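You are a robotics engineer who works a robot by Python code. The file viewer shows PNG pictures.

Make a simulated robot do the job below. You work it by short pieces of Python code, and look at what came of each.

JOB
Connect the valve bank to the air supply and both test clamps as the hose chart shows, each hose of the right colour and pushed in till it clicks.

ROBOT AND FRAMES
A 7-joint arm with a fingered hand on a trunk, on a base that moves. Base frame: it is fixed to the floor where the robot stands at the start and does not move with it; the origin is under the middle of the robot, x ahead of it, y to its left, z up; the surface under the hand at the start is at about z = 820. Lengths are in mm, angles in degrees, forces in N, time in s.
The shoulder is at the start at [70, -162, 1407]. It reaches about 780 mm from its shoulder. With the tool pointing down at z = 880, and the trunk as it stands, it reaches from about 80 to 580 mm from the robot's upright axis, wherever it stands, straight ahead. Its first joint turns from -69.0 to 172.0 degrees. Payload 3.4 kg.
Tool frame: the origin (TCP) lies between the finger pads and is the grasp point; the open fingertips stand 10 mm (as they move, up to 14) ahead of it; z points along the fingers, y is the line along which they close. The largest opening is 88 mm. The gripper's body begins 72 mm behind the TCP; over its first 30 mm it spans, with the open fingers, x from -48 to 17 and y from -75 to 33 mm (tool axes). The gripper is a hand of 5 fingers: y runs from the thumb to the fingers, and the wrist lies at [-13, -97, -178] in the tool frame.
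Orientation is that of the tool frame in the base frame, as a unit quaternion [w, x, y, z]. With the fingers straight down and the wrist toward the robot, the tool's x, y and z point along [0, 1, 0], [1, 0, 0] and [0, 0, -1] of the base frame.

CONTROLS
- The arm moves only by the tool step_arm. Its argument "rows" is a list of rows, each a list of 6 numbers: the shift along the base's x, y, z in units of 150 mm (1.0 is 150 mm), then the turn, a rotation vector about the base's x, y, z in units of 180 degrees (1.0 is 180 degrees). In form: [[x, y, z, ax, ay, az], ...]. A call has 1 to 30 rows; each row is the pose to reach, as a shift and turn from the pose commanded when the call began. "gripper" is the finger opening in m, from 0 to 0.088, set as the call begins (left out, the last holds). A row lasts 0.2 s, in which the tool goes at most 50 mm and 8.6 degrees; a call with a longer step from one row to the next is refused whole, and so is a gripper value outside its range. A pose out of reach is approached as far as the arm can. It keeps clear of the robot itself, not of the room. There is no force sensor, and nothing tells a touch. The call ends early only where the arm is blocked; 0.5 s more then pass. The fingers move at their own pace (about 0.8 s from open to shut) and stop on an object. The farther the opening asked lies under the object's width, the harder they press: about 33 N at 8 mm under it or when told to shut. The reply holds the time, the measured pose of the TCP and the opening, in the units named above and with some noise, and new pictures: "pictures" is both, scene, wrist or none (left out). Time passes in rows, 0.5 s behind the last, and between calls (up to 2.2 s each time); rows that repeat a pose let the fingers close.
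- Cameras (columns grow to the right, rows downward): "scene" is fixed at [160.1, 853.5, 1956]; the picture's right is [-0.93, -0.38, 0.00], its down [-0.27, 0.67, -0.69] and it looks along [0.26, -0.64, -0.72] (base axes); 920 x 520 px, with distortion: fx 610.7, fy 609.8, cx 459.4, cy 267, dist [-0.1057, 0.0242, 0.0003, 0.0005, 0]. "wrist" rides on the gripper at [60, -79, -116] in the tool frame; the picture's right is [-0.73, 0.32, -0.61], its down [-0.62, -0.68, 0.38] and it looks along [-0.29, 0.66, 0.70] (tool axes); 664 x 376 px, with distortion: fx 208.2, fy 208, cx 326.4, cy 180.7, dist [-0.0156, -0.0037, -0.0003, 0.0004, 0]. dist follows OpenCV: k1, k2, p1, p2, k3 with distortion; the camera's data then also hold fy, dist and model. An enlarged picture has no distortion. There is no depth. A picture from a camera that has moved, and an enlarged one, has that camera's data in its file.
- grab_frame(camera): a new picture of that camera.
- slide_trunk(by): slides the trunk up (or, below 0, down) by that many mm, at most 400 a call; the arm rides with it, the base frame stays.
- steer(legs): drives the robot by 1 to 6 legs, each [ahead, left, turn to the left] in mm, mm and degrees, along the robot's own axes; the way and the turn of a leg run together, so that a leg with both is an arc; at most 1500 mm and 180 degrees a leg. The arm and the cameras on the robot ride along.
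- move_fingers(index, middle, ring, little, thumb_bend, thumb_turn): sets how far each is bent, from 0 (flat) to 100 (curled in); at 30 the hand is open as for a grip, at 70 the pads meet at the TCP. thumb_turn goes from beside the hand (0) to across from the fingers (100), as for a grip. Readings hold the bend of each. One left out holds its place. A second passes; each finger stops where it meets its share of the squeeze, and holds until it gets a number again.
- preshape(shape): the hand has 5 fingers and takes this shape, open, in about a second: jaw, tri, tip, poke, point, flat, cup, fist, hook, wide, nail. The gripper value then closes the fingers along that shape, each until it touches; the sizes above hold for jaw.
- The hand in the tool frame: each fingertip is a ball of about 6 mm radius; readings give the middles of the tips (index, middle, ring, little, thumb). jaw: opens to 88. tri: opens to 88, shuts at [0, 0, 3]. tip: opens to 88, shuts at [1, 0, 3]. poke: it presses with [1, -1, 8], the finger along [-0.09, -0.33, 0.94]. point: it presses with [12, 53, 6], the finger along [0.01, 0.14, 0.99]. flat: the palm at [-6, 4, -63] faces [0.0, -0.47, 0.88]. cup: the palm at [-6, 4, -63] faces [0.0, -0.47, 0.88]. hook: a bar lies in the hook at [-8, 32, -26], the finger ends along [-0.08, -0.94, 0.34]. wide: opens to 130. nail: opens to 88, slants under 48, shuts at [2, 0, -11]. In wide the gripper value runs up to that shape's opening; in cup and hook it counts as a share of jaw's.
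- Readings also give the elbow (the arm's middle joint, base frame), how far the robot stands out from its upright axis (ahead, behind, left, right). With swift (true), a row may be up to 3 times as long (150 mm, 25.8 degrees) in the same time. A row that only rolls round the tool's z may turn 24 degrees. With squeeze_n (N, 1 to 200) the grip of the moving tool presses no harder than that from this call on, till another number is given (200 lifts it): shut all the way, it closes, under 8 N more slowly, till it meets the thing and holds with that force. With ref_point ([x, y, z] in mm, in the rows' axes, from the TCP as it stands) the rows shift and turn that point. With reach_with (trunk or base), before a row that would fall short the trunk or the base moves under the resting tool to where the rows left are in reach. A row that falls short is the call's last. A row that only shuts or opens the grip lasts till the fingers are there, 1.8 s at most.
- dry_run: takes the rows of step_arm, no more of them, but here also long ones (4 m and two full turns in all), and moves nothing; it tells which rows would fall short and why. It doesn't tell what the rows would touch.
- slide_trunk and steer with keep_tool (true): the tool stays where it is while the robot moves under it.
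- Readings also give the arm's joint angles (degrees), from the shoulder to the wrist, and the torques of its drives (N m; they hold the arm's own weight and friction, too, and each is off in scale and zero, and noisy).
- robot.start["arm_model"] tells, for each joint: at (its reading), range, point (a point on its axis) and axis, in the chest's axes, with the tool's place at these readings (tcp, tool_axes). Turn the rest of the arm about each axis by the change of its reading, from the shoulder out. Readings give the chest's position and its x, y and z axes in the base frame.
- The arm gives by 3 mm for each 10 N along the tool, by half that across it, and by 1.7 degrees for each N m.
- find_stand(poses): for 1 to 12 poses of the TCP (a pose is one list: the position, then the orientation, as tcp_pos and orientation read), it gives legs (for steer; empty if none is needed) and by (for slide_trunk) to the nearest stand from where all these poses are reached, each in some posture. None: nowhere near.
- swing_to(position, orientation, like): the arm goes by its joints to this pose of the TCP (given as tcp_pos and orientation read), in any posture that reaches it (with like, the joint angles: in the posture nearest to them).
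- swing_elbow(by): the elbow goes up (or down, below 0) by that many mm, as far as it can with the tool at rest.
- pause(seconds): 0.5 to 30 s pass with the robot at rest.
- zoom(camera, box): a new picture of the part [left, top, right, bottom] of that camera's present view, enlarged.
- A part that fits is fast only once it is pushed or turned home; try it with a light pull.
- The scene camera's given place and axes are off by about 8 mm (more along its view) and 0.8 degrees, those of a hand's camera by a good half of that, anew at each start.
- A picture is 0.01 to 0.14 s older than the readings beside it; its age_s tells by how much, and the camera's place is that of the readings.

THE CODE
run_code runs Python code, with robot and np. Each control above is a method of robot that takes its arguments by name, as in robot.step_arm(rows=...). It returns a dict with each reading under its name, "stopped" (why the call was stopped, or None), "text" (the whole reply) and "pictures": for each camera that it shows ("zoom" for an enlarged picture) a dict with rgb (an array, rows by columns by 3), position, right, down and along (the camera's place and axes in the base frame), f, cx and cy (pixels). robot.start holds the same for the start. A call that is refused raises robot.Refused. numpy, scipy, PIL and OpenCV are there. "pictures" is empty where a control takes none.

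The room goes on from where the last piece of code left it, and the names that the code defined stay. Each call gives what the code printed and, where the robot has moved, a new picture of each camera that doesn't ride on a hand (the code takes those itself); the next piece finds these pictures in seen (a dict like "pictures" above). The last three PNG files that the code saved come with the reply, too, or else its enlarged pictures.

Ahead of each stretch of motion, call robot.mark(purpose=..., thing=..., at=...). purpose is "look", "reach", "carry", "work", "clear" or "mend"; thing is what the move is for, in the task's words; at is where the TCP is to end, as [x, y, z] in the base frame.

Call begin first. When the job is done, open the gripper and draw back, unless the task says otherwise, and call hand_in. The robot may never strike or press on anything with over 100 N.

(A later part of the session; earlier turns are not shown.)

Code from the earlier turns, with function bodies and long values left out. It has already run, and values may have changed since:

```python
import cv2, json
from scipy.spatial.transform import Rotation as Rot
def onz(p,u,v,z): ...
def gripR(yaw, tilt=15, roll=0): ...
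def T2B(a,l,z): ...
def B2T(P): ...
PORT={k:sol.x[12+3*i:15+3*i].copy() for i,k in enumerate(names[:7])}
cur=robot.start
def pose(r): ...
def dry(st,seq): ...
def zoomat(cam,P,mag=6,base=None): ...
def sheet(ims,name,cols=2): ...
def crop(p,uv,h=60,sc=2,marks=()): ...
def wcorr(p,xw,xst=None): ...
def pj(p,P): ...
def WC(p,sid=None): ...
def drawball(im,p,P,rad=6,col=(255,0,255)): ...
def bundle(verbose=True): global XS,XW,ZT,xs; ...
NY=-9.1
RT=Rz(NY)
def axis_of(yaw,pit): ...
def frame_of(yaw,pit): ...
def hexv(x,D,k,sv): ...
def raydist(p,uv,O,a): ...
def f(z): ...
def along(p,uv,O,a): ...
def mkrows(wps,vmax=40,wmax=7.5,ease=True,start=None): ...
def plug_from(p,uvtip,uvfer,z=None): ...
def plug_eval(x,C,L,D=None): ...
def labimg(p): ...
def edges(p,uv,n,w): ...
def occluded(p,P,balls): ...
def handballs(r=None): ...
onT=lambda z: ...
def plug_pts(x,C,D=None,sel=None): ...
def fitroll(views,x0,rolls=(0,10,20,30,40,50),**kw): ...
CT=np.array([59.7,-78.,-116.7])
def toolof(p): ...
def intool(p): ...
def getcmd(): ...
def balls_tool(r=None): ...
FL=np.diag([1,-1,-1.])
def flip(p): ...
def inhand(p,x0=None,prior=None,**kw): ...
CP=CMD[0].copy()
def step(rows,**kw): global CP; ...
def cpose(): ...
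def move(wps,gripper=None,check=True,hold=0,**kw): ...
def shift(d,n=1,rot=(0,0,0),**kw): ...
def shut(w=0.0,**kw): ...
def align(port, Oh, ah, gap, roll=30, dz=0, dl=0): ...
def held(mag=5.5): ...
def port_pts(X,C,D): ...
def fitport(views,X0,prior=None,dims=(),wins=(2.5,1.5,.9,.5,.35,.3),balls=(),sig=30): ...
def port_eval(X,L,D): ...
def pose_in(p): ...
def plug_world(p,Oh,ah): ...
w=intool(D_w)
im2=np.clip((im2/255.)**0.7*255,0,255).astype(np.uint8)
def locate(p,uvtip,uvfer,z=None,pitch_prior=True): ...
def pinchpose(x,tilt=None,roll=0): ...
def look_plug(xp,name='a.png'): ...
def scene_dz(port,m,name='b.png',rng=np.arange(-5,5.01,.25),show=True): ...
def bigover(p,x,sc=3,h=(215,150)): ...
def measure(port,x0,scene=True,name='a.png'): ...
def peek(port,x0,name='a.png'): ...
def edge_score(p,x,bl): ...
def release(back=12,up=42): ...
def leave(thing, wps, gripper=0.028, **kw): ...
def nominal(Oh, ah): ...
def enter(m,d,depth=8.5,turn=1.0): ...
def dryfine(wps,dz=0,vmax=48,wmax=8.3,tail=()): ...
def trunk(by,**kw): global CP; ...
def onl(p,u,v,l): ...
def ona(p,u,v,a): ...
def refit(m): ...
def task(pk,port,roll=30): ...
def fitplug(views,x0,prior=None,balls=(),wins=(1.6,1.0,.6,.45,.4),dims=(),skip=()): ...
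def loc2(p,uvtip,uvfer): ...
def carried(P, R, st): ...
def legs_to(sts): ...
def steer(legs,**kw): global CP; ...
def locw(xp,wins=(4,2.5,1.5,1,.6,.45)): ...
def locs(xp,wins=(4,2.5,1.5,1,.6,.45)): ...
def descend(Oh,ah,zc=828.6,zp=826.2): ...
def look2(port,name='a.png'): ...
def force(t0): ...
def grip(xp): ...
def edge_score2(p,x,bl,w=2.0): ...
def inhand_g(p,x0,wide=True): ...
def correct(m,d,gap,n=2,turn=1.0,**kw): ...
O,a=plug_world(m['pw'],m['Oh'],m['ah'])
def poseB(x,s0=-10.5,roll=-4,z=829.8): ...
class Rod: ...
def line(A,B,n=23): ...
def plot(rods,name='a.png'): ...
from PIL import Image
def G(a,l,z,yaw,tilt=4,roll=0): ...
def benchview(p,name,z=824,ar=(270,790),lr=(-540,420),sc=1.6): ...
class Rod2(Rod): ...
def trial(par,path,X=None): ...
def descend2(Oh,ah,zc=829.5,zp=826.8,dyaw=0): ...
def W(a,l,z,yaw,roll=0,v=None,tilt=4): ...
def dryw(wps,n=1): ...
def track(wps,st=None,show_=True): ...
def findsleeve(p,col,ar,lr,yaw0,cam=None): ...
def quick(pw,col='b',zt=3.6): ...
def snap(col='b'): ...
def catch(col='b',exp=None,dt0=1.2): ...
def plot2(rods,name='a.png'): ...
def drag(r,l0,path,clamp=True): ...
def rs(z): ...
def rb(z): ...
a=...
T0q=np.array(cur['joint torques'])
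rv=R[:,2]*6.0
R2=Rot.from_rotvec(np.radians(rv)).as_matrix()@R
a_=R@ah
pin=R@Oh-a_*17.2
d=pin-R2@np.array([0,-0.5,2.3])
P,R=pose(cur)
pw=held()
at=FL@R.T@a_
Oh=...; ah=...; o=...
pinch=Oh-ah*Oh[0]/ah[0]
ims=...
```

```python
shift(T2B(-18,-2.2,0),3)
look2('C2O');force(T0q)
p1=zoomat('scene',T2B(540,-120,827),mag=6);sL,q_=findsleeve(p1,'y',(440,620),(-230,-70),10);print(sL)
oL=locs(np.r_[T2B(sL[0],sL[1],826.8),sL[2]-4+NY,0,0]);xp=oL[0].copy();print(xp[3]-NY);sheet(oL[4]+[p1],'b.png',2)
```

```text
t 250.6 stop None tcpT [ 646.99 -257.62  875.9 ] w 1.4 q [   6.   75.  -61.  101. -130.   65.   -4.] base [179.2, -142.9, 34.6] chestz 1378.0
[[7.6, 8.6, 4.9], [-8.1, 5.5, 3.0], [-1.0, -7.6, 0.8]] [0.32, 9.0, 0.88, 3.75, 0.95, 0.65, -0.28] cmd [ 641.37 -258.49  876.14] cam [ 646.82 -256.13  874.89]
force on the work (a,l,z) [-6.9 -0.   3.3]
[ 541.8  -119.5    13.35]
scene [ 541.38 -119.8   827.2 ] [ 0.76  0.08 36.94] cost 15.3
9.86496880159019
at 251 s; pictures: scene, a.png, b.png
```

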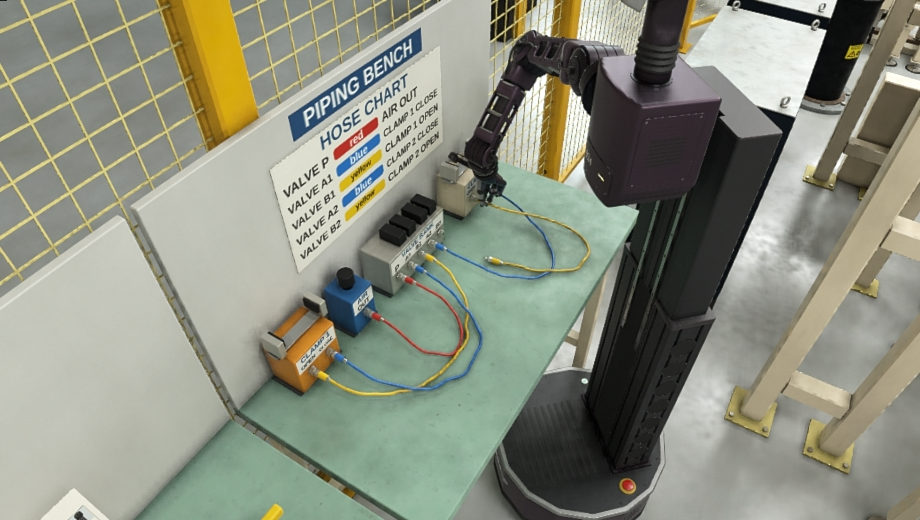

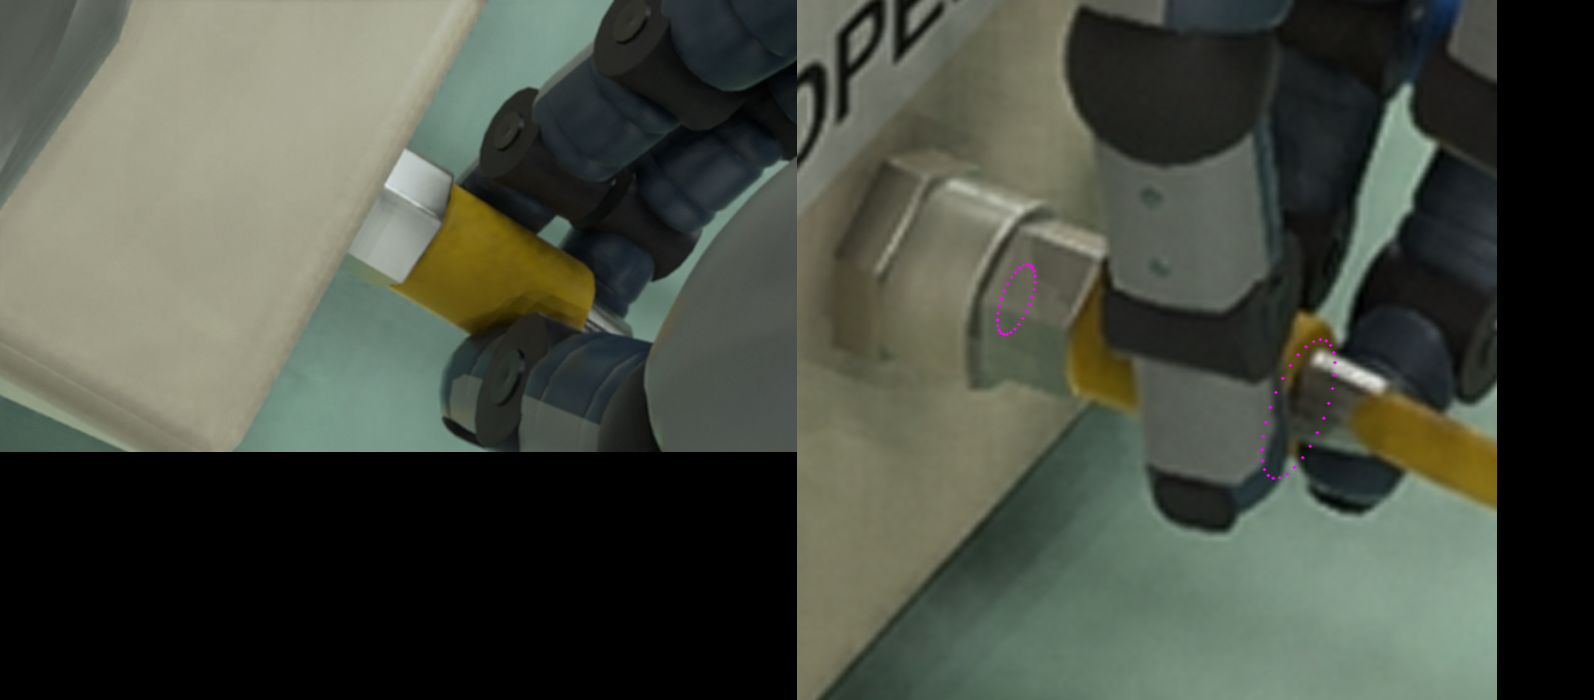

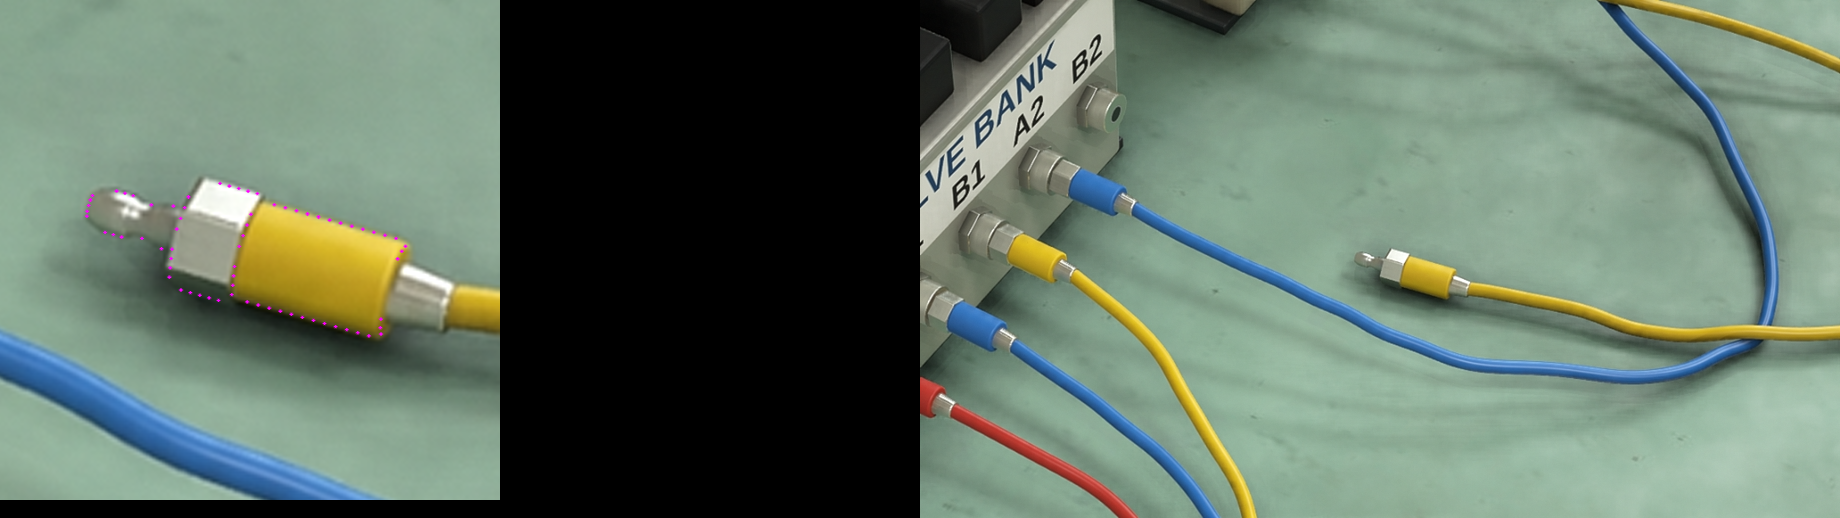

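```python
WANT=np.array([11.5,-0.7,3.6]);Pg,Rg=pinchpose(xp)
wps=[W(590,-205,915,2,10),(Pg+T2B(6,-14,52),gripR(xp[3],4,1)),(Pg+[0,0,20],Rg,20)]
if leave('yellow hose in CLAMP 2 OPEN',wps,gripper=0.023):
    robot.mark(purpose='reach',thing='left plug of the yellow hose',at=[float(c) for c in Pg])
    r=move(wps,gripper=0.028)
    o,Oh,ah=look_plug(xp)
    Image.fromarray(zoomat('scene',T2B(660,-285,875),mag=6)['rgb']).save('b.png')
```

```text
t 251.9 stop None tcpT [ 628.68 -271.69  916.  ] w 25.1 q [   4.   83.  -61.  112. -129.   64.    1.] base [178.7, -142.9, 34.5] chestz 1377.6
t 254.3 stop None tcpT [ 528.8  -119.77  850.3 ] w 28.3 q [  60.   32. -135.  103. -119.   76.   38.] base [178.8, -142.9, 34.5] chestz 1377.2
  rows 7 err [-1.15  2.72  0.31] [ 0.21 -0.24 -0.18]
in tool: origin [ 8.9   0.69 23.84] tip [31.85  0.5  25.34] yaw/pitch/roll [ 0.47 -3.72  1.92] cost 23.5 sd [0.25 0.29 0.51 0.35 0.6  0.62]
  world [ 541.48 -117.91  827.05] axis [1.   0.02 0.01] by cmd [ 540.46 -121.28  826.83]
at 254 s; pictures: scene, a.png, b.png
```

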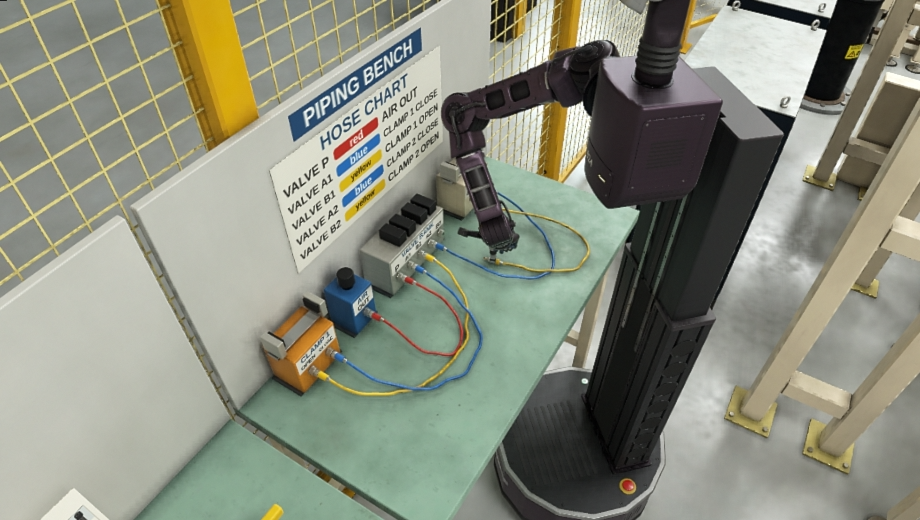

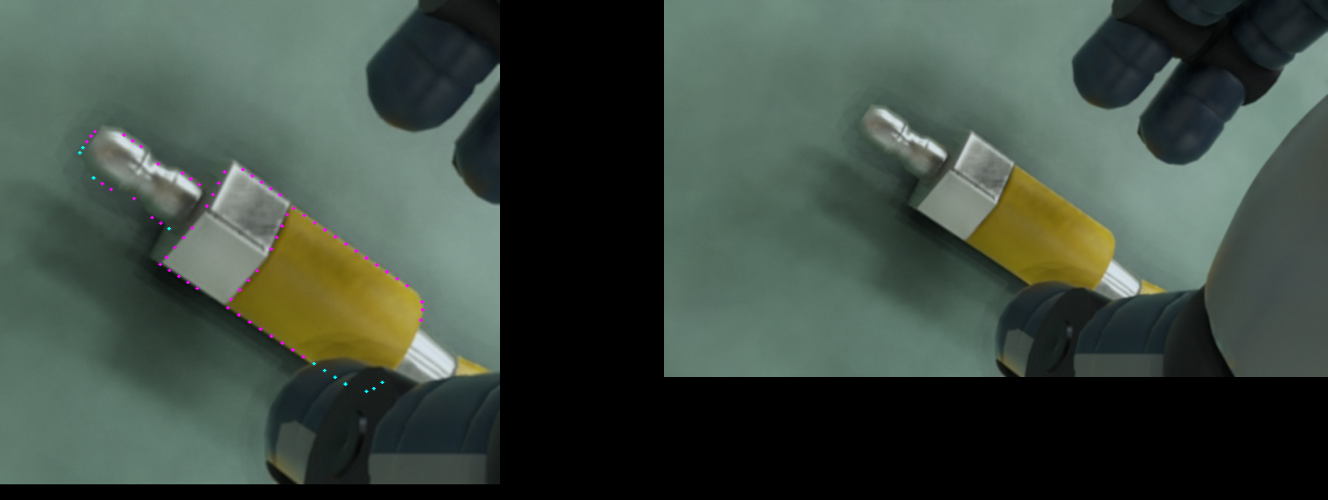

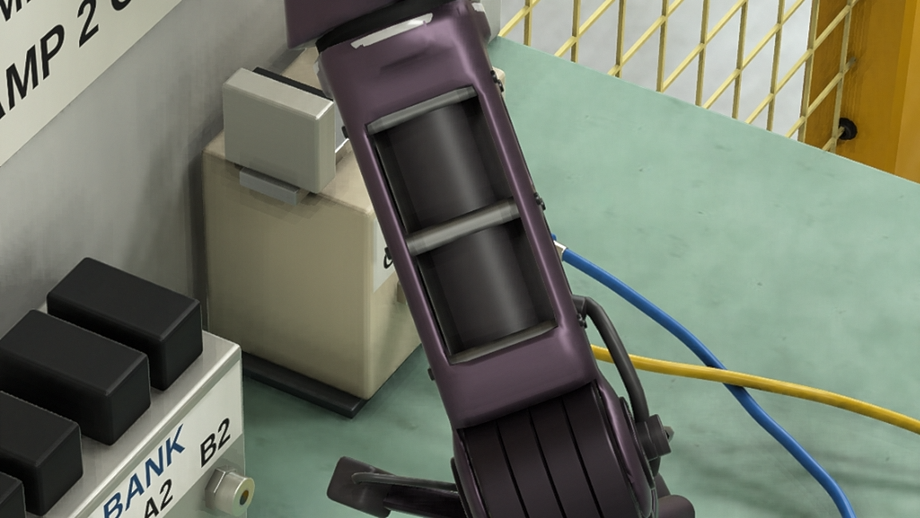

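```python
descend2(Oh,ah,zc=829.4,dyaw=-3)
P,R=pose(cur);pw=held();at=FL@R.T@axis_of(xp[3],0)
o,Oh,ah=inhand(pw,np.r_[FL@WANT,np.degrees(np.arctan2(at[1],at[0])),np.degrees(np.arcsin(at[2])),0]);sheet(o[4]+[pw],'b.png',2);c,_,ar,_=quick(pw,'y');print(c,ar)
if -3.3<c[0]<-0.3 and abs(c[1]+1)<3: o,Oh,ah=grip(np.r_[xp[:5],o[0][5]])
```

```text
down by [ -1.01  -1.1  -20.59] turn -2.5
t 255.3 stop None tcpT [ 529.47 -122.1   829.6 ] w 28.4 q [  57.   31. -134.   97. -118.   74.   37.] base [178.8, -142.9, 34.5] chestz 1377.3
[7.49, 2.72, 1.73, 2.17, 0.12, 0.27, -0.12]
in tool: origin [11.96 -2.08  3.07] tip [34.89 -3.31  4.47] yaw/pitch/roll [ 3.06 -3.47  3.9 ] cost 29.3 sd [0.17 0.2  0.32 0.23 0.34 0.59]
[-1.83 -0.16] 342.0
t 256.7 stop None tcpT [ 529.57 -122.08  829.9 ] w 9.6 q [  57.   31. -134.   97. -118.   74.   37.] base [178.8, -142.9, 34.5] chestz 1377.2
[66.0, 66.0, 95.0, 96.0, 65.0, 100.0] [[7.5, 8.5, 4.1], [-6.9, 10.2, 2.8], [-20.5, -6.0, -46.4], [-30.8, -7.4, -52.7], [-0.5, -13.2, 3.3]]
in hand: origin [11.77 -3.05  3.08] tip [34.59 -5.56  4.49] yaw/pitch/roll [ 6.26 -3.51  7.51] score 3.86 at pinch [ 0.   -1.76  2.35] tips z [4.1 2.8 3.3]
at 257 s; pictures: scene, b.png, a.png
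```

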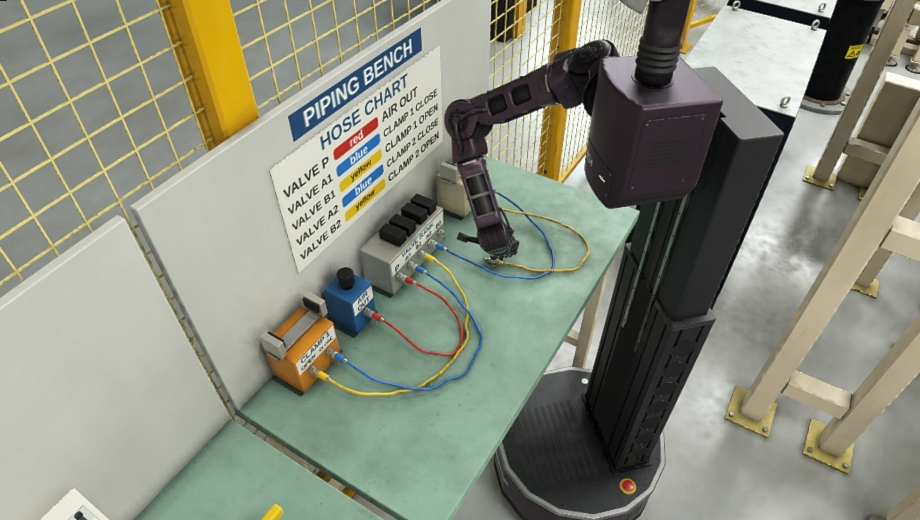

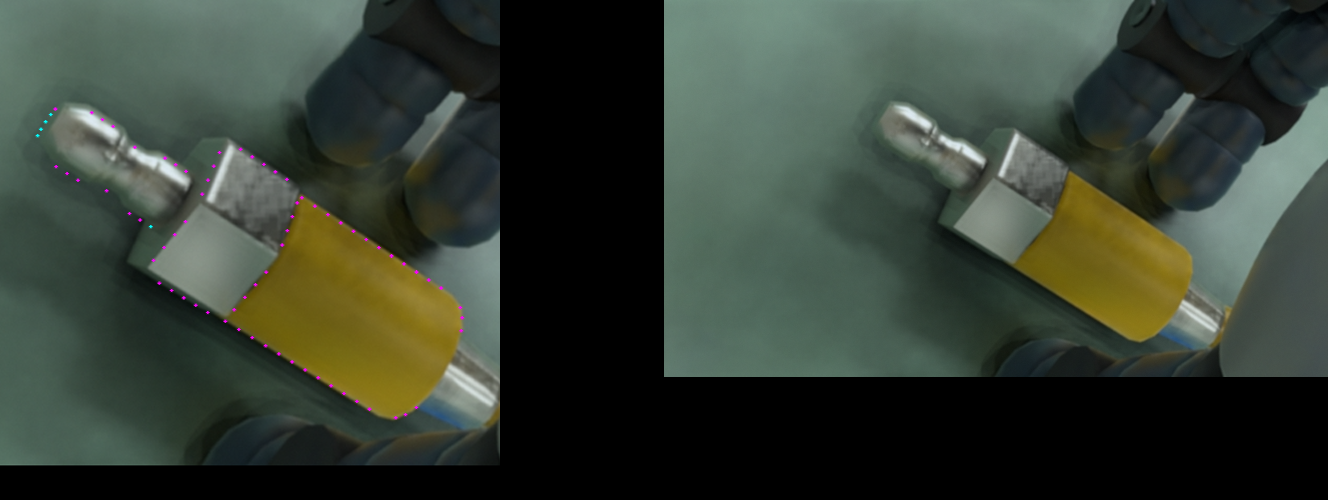

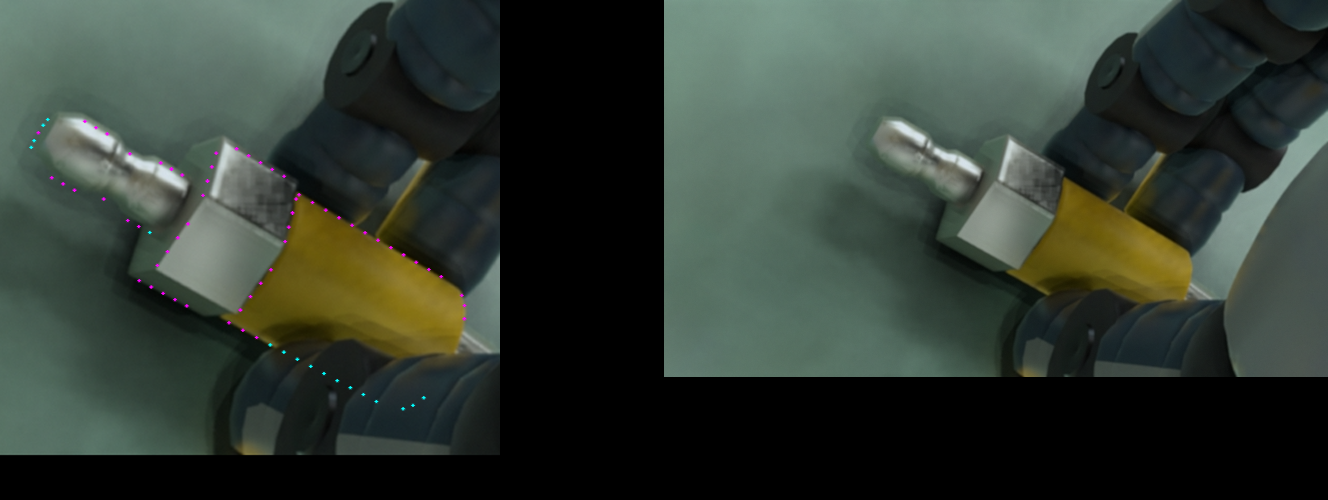

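```python
pw=held();F=np.array(cur['fingertips']);yc=((F[0,1]+F[1,1])/2+F[4,1])/2+0.1
def pr_(z):
    a=axis_of(z[3],z[4]);c=z[:3]-a*z[0]/a[0];return [(-c[1]-yc)/.15]
best=None
for pt in(-3,-7,-11):
    x0=o[0].copy();x0[4]=pt;x0[3]-=(-3-pt)*.6;x0[2]-=(-3-pt)*.2
    oo=fitplug([flip(intool(pw))],x0,balls=[(FL@b,r_) for b,r_ in balls_tool()],prior=pr_,wins=(1.2,.8,.5,.4));print(oo[0],round(oo[2],1))
    if best is None or oo[2]<best[2]: best=oo
o=best;Oh=FL@o[0][:3];ah=FL@axis_of(o[0][3],o[0][4]);sheet(o[4],'b.png',1)
P0,Rn=cpose();Pa,Ra=align('B2',Oh,FL@axis_of(o[0][3],np.clip(o[0][4]+1.5,-7,-2)),10,roll=26,dl=-.5,dz=-1);print(B2T(Pa),B2T(Pa+Ra@CT))
wps=[(P0+[0,0,20],Rn,13),(Pa+T2B(-28,-3,0),Ra,26),(Pa,Ra,14)]
robot.mark(purpose='carry',thing='left plug of the yellow hose to VALVE B2',at=[float(c) for c in Pa])
r=move(wps)
if r: m=measure('B2',o[0]);m=refit(m)
```

```text
[12.42  2.66 -2.04  4.78 -3.35  6.69] 21.9
[12.45  2.69 -2.    4.79 -3.38  6.62] 16.9
[ 12.67   3.22  -1.85   6.6   -3.86 -15.14] 42.4
[627.6  -98.15 875.2 ] [ 689.5   -84.5  1013.95]
t 259.0 stop None tcpT [627.93 -97.52 875.2 ] w 9.1 q [  63.   58. -122.  102. -121.   54.   20.] base [178.8, -142.9, 34.5] chestz 1378.1
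  rows 9 err [ 0.33  0.63 -0.  ] [-0.19 -0.01 -0.16]
in hand: origin [11.71 -1.18  2.66] tip [34.7  -1.38  3.53] yaw/pitch/roll [ 0.49 -2.17 10.82] score 3.66 at pinch [ 0.   -1.08  2.21] tips z [3. 3. 2.]
wrist: port [672.31 -94.12 875.54] cost 5.5 | tip-port [-10.25  -2.    -1.9 ] known height [-10.25  -2.    -1.87] yaw,pitch [-3.96 -2.11]
scene: tip nearer to the wrist camera by -1.25 -> tip-port [-10.4   -2.09  -3.1 ] score 2.6 1.54
refit [11.31 -0.62  3.5 ] [ 0.33 -2.62 12.1 ] cost 5.3 at pinch [ 0.   -0.56  2.98] tip-port [-10.68  -2.08  -3.05] yaw,pitch [-3.91 -2.58]
at 259 s; pictures: scene, b.png, a.png
```

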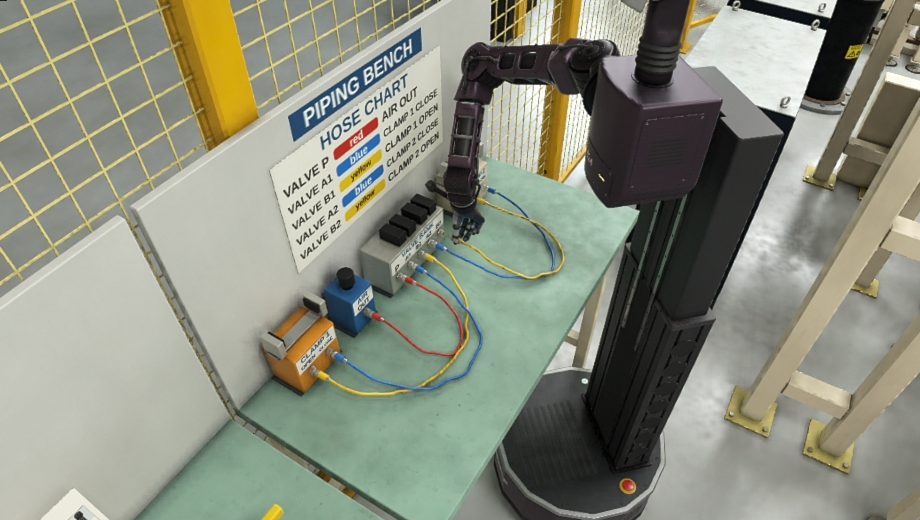

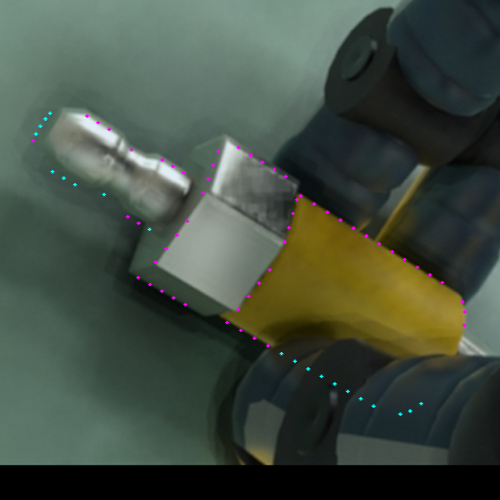

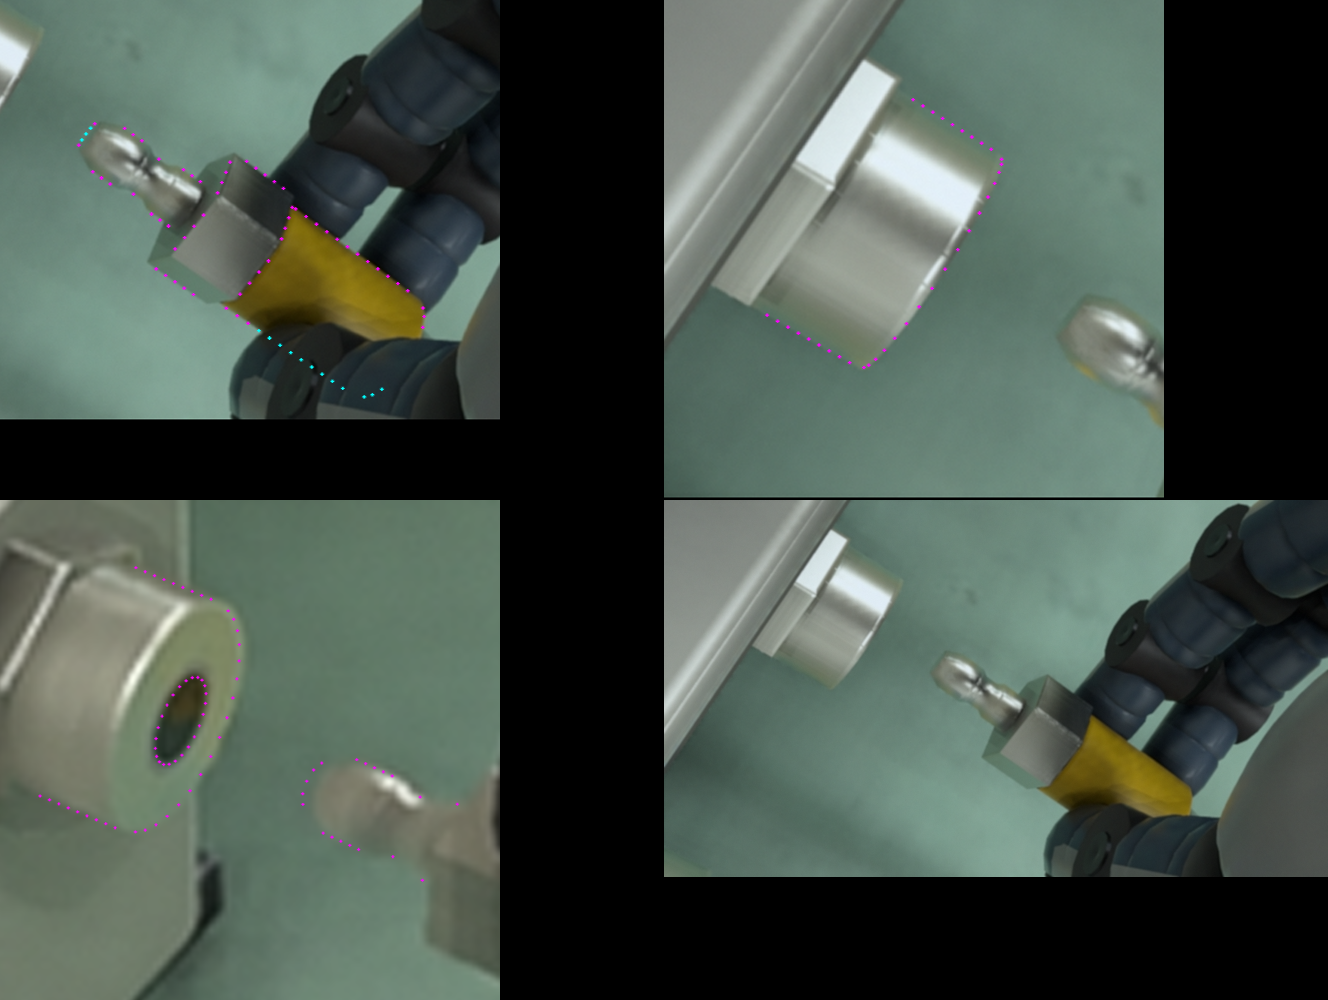

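```python
robot.mark(purpose='work',thing='yellow plug into VALVE B2',at=[float(c) for c in CP+T2B(25,0,2)])
correct(m,m['d'],3.0,turn=0.75)
m=measure('B2',m['o'][0]);m=refit(m)
Image.fromarray(cv2.resize(m['pw']['rgb'],None,fx=2,fy=2,interpolation=cv2.INTER_CUBIC)).save('b.png')
```

```text
shift [7.58 0.32 1.89] turn [-0.31 -1.91  2.93]
t 259.9 stop None tcpT [634.3  -97.51 878.  ] w 9.1 q [  63.   58. -122.  102. -123.   54.   19.] base [178.8, -142.9, 34.5] chestz 1378.1
in hand: origin [11.62 -1.08  2.81] tip [34.59 -1.15  3.8 ] yaw/pitch/roll [ 0.16 -2.47 10.94] score 3.61 at pinch [ 0.   -1.05  2.31] tips z [3. 3. 2.]
wrist: port [669.51 -96.58 846.55] cost 5.9 | tip-port [ 1.51  0.31 28.13] known height [-2.59 -2.08 -0.83] yaw,pitch [-0.97 -0.61]
scene: tip nearer to the wrist camera by 0.0 -> tip-port [-2.59 -2.08 -0.83] score 2.91 1.87
refit [11.6  -1.    2.92] [ 0.39 -2.23 11.12] cost 8.0 at pinch [ 0.   -0.92  2.47] tip-port [-2.6  -2.07 -0.84] yaw,pitch [-0.87 -0.29]
at 260 s; pictures: scene, a.png, b.png
```

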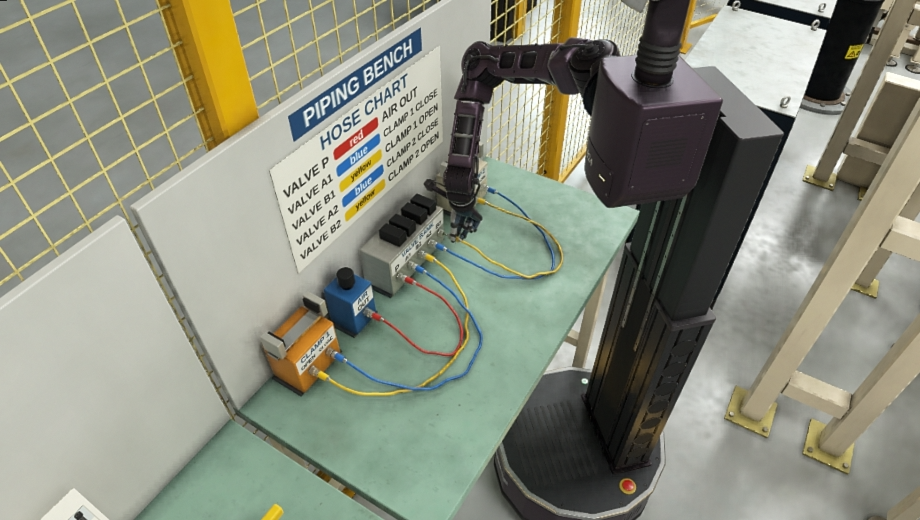

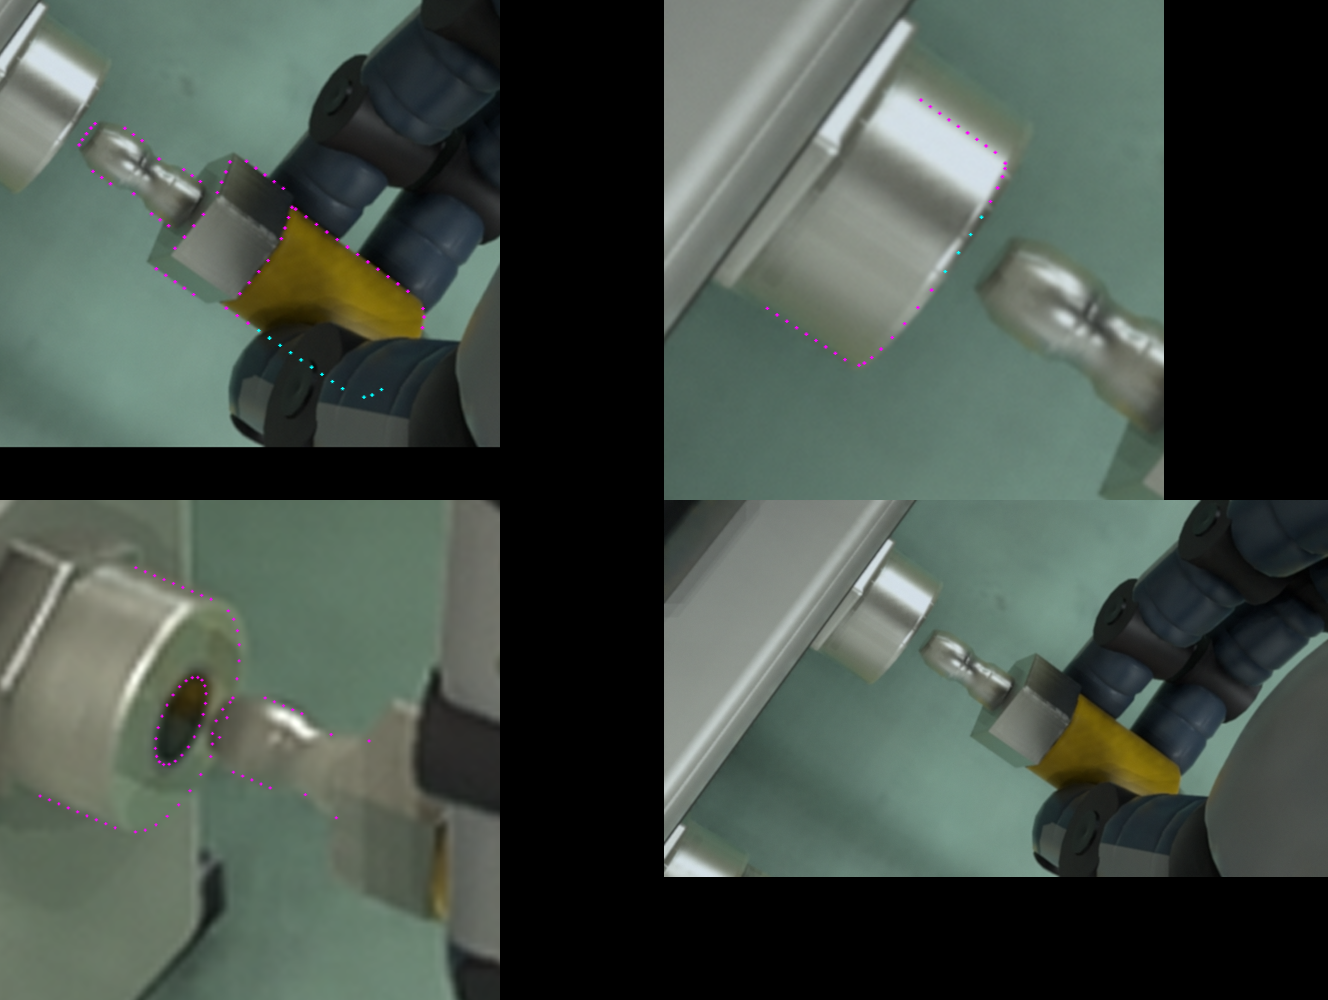

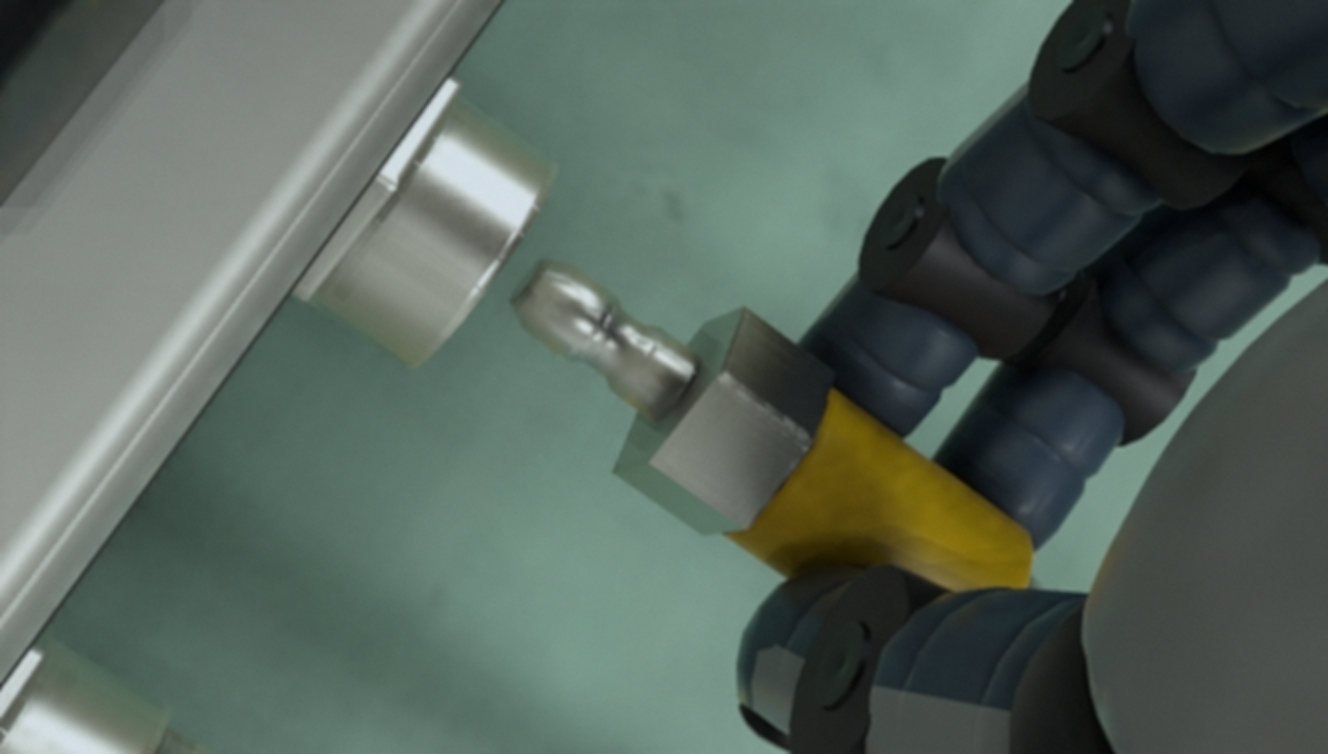

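```python
pw=m['pw'];w=WC(pw);Xz=onz(w,(486/2,267.5/2),PORT['B2'][2]);print(B2T(Xz))
O,a=plug_world(pw,m['Oh'],m['ah']);tip=O+a*23;dw=Xz-w['position'];dw/=np.linalg.norm(dw)
m.update(dz=tip-Xz,d=tip-Xz,los=dw,Xw=Xz,dw=tip-Xz);print('tip-port',B2T(tip-Xz))
d,im2=scene_dz('B2',m,show=False);m['ds']=d;sheet([cv2.resize(im2,(700,700))],'a.png',1)
```

```text
Traceback (most recent call last):
  File "code167", line 1, in <module>
    pw=m['pw'];w=WC(pw);Xz=onz(w,(486/2,267.5/2),PORT['B2'][2]);print(B2T(Xz))
                           ~~~^^^^^^^^^^^^^^^^^^^^^^^^^^^^^^^^^
TypeError: onz() missing 1 required positional argument: 'z'
at 260 s; pictures: none, as the robot has not moved
```

```python
pw=m['pw'];w=WC(pw);Xz=onz(w,486/2,267.5/2,PORT['B2'][2]);print(B2T(Xz))
O,a=plug_world(pw,m['Oh'],m['ah']);tip=O+a*23;dw=Xz-w['position'];dw/=np.linalg.norm(dw)
m.update(dz=tip-Xz,d=tip-Xz,los=dw,Xw=Xz,dw=tip-Xz);print('tip-port',B2T(tip-Xz))
d,im2=scene_dz('B2',m,show=False);m['ds']=d;sheet([cv2.resize(im2,(700,700))],'a.png',1)
```

```text
[673.78 -95.39 875.51]
tip-port [-2.77 -0.87 -0.84]
scene: tip nearer to the wrist camera by 1.75 -> tip-port [-2.53 -0.72  0.89] score 2.94 1.93
at 260 s; pictures: a.png
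```

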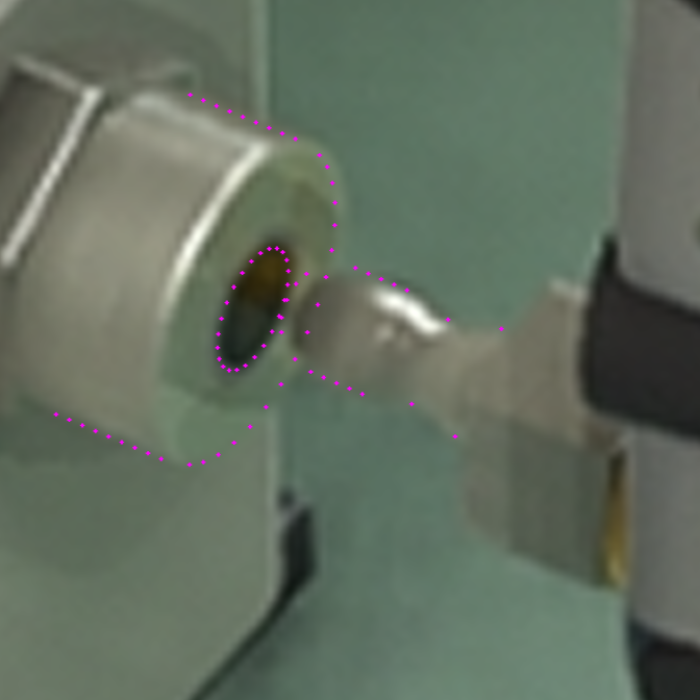

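```python
T0q=np.array(cur['joint torques'])
step([list(T2B(k,0.9,-0.55)/150)+[0,0,0] for k in(1,3.5,7,10)])
look2('B2');force(T0q)
```

```text
t 261.0 stop None tcpT [643.41 -97.47 876.3 ] w 9.2 q [  63.   58. -122.  100. -122.   54.   17.] base [178.7, -142.9, 34.5] chestz 1378.8
[[7.6, 9.1, 3.0], [-7.9, 9.9, 3.0], [-0.8, -10.8, 2.3]] [9.3, 4.48, 3.94, 0.66, -0.34, 0.14, -0.11] cmd [645.18 -96.93 876.54] cam [643.53 -96.57 875.98]
force on the work (a,l,z) [3.1 1.  4.1]
at 261 s; pictures: scene, a.png
```

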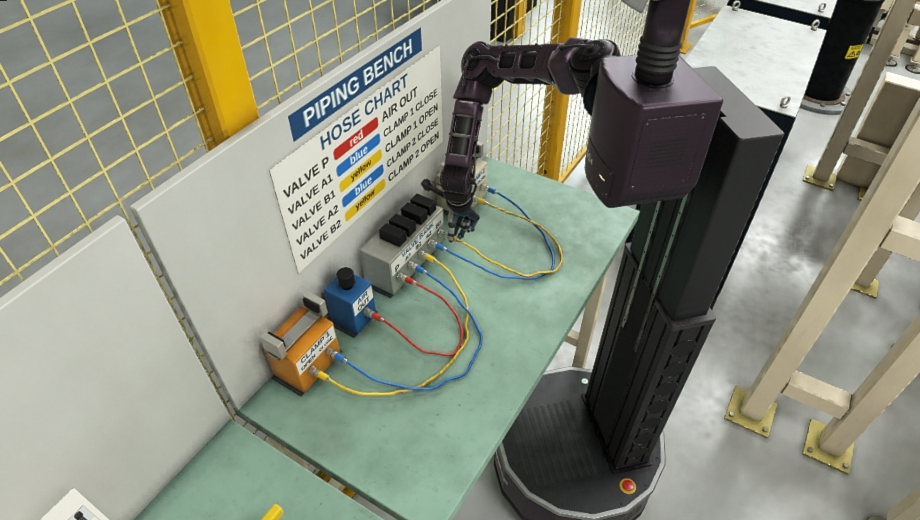

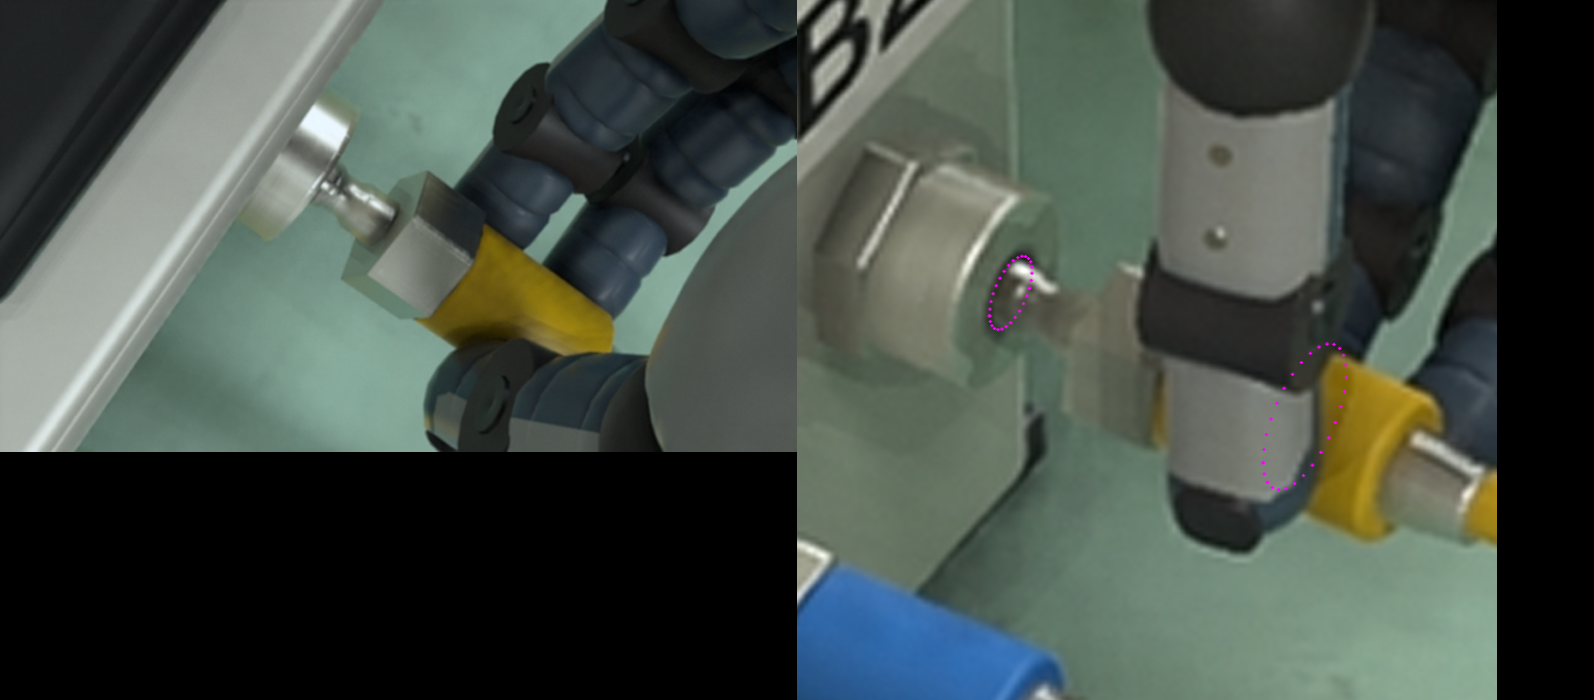

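```python
step([list(T2B(k,l_,0)/150)+[0,0,0] for k,l_ in((1.5,.2),(5,.6),(9,1.1),(13,1.6),(16.5,2),(19.5,2.2))],squeeze_n=29,gripper=0.0)
look2('B2');force(T0q)
```

```text
t 262.7 stop None tcpT [655.63 -97.84 876.  ] w 6.5 q [  64.   57. -122.   97. -118.   53.   12.] base [178.6, -142.9, 34.5] chestz 1378.3
[[6.5, 9.6, 2.8], [-7.0, 10.1, 2.1], [-2.3, -9.9, 1.9]] [14.33, 6.98, 6.1, -3.84, -2.29, 0.41, 0.28] cmd [664.68 -94.73 876.54] cam [655.76 -94.98 877.66]
force on the work (a,l,z) [15.4  1.7  5.3]
at 263 s; pictures: scene, a.png
```

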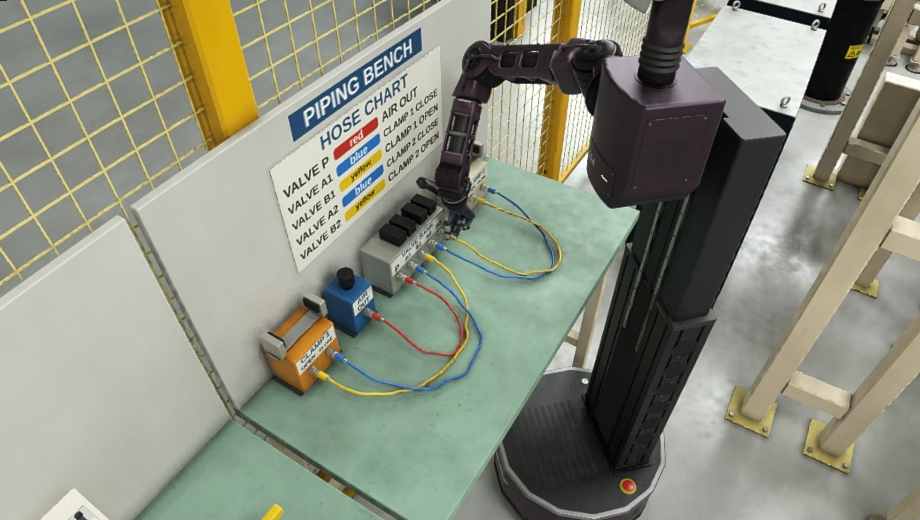

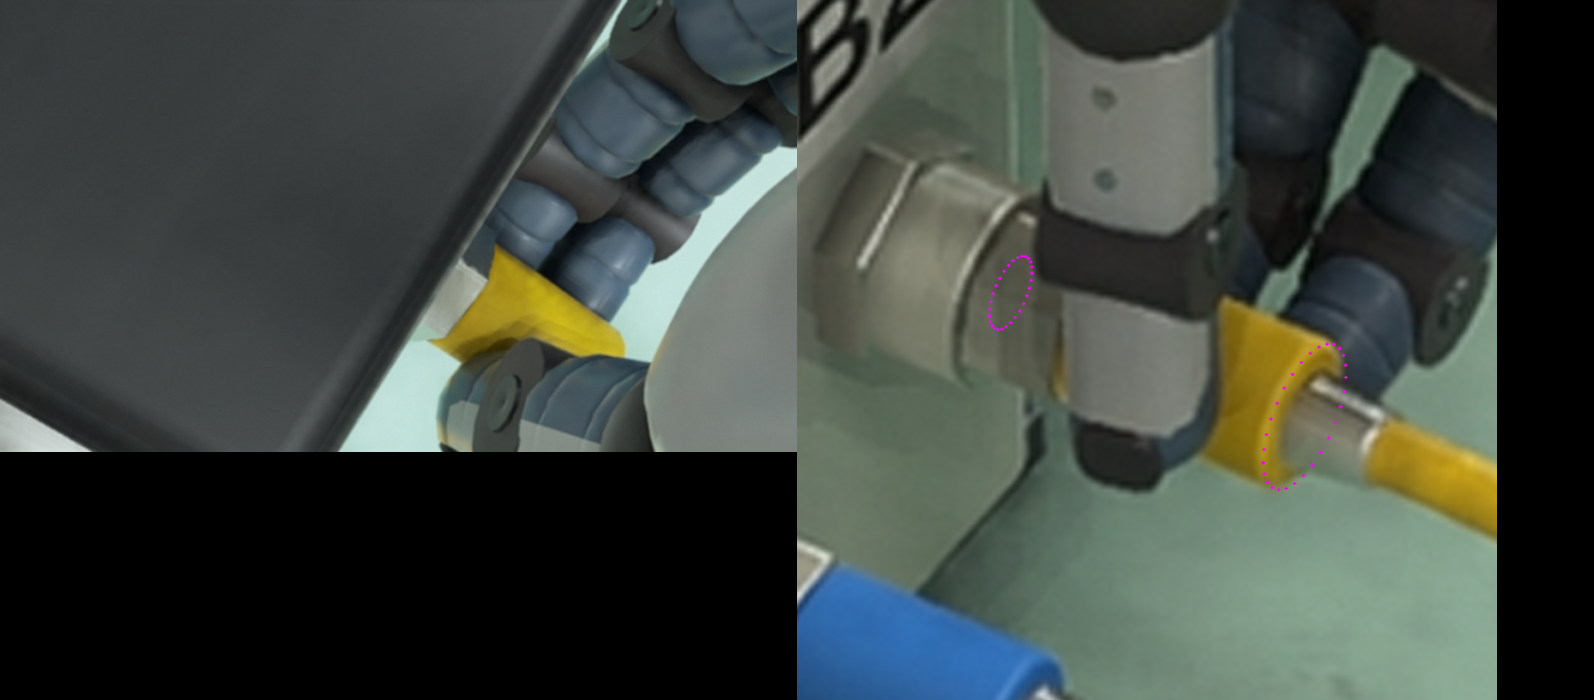

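```python
shift(T2B(-18,-1.6,0),3)
look2('B2');force(T0q)
```

```text
t 263.8 stop None tcpT [652.02 -96.19 876.5 ] w 5.9 q [  64.   58. -121.  100. -121.   54.   16.] base [179.1, -142.9, 34.5] chestz 1377.7
[[6.5, 9.6, 2.8], [-6.4, 10.1, 3.5], [0.9, -10.4, 1.6]] [3.29, 0.83, 1.8, 5.71, 1.21, -0.53, -0.34] cmd [646.68 -96.33 876.54] cam [653.1  -95.17 876.58]
force on the work (a,l,z) [-9.8  1.6  0.9]
at 264 s; pictures: scene, a.png
```

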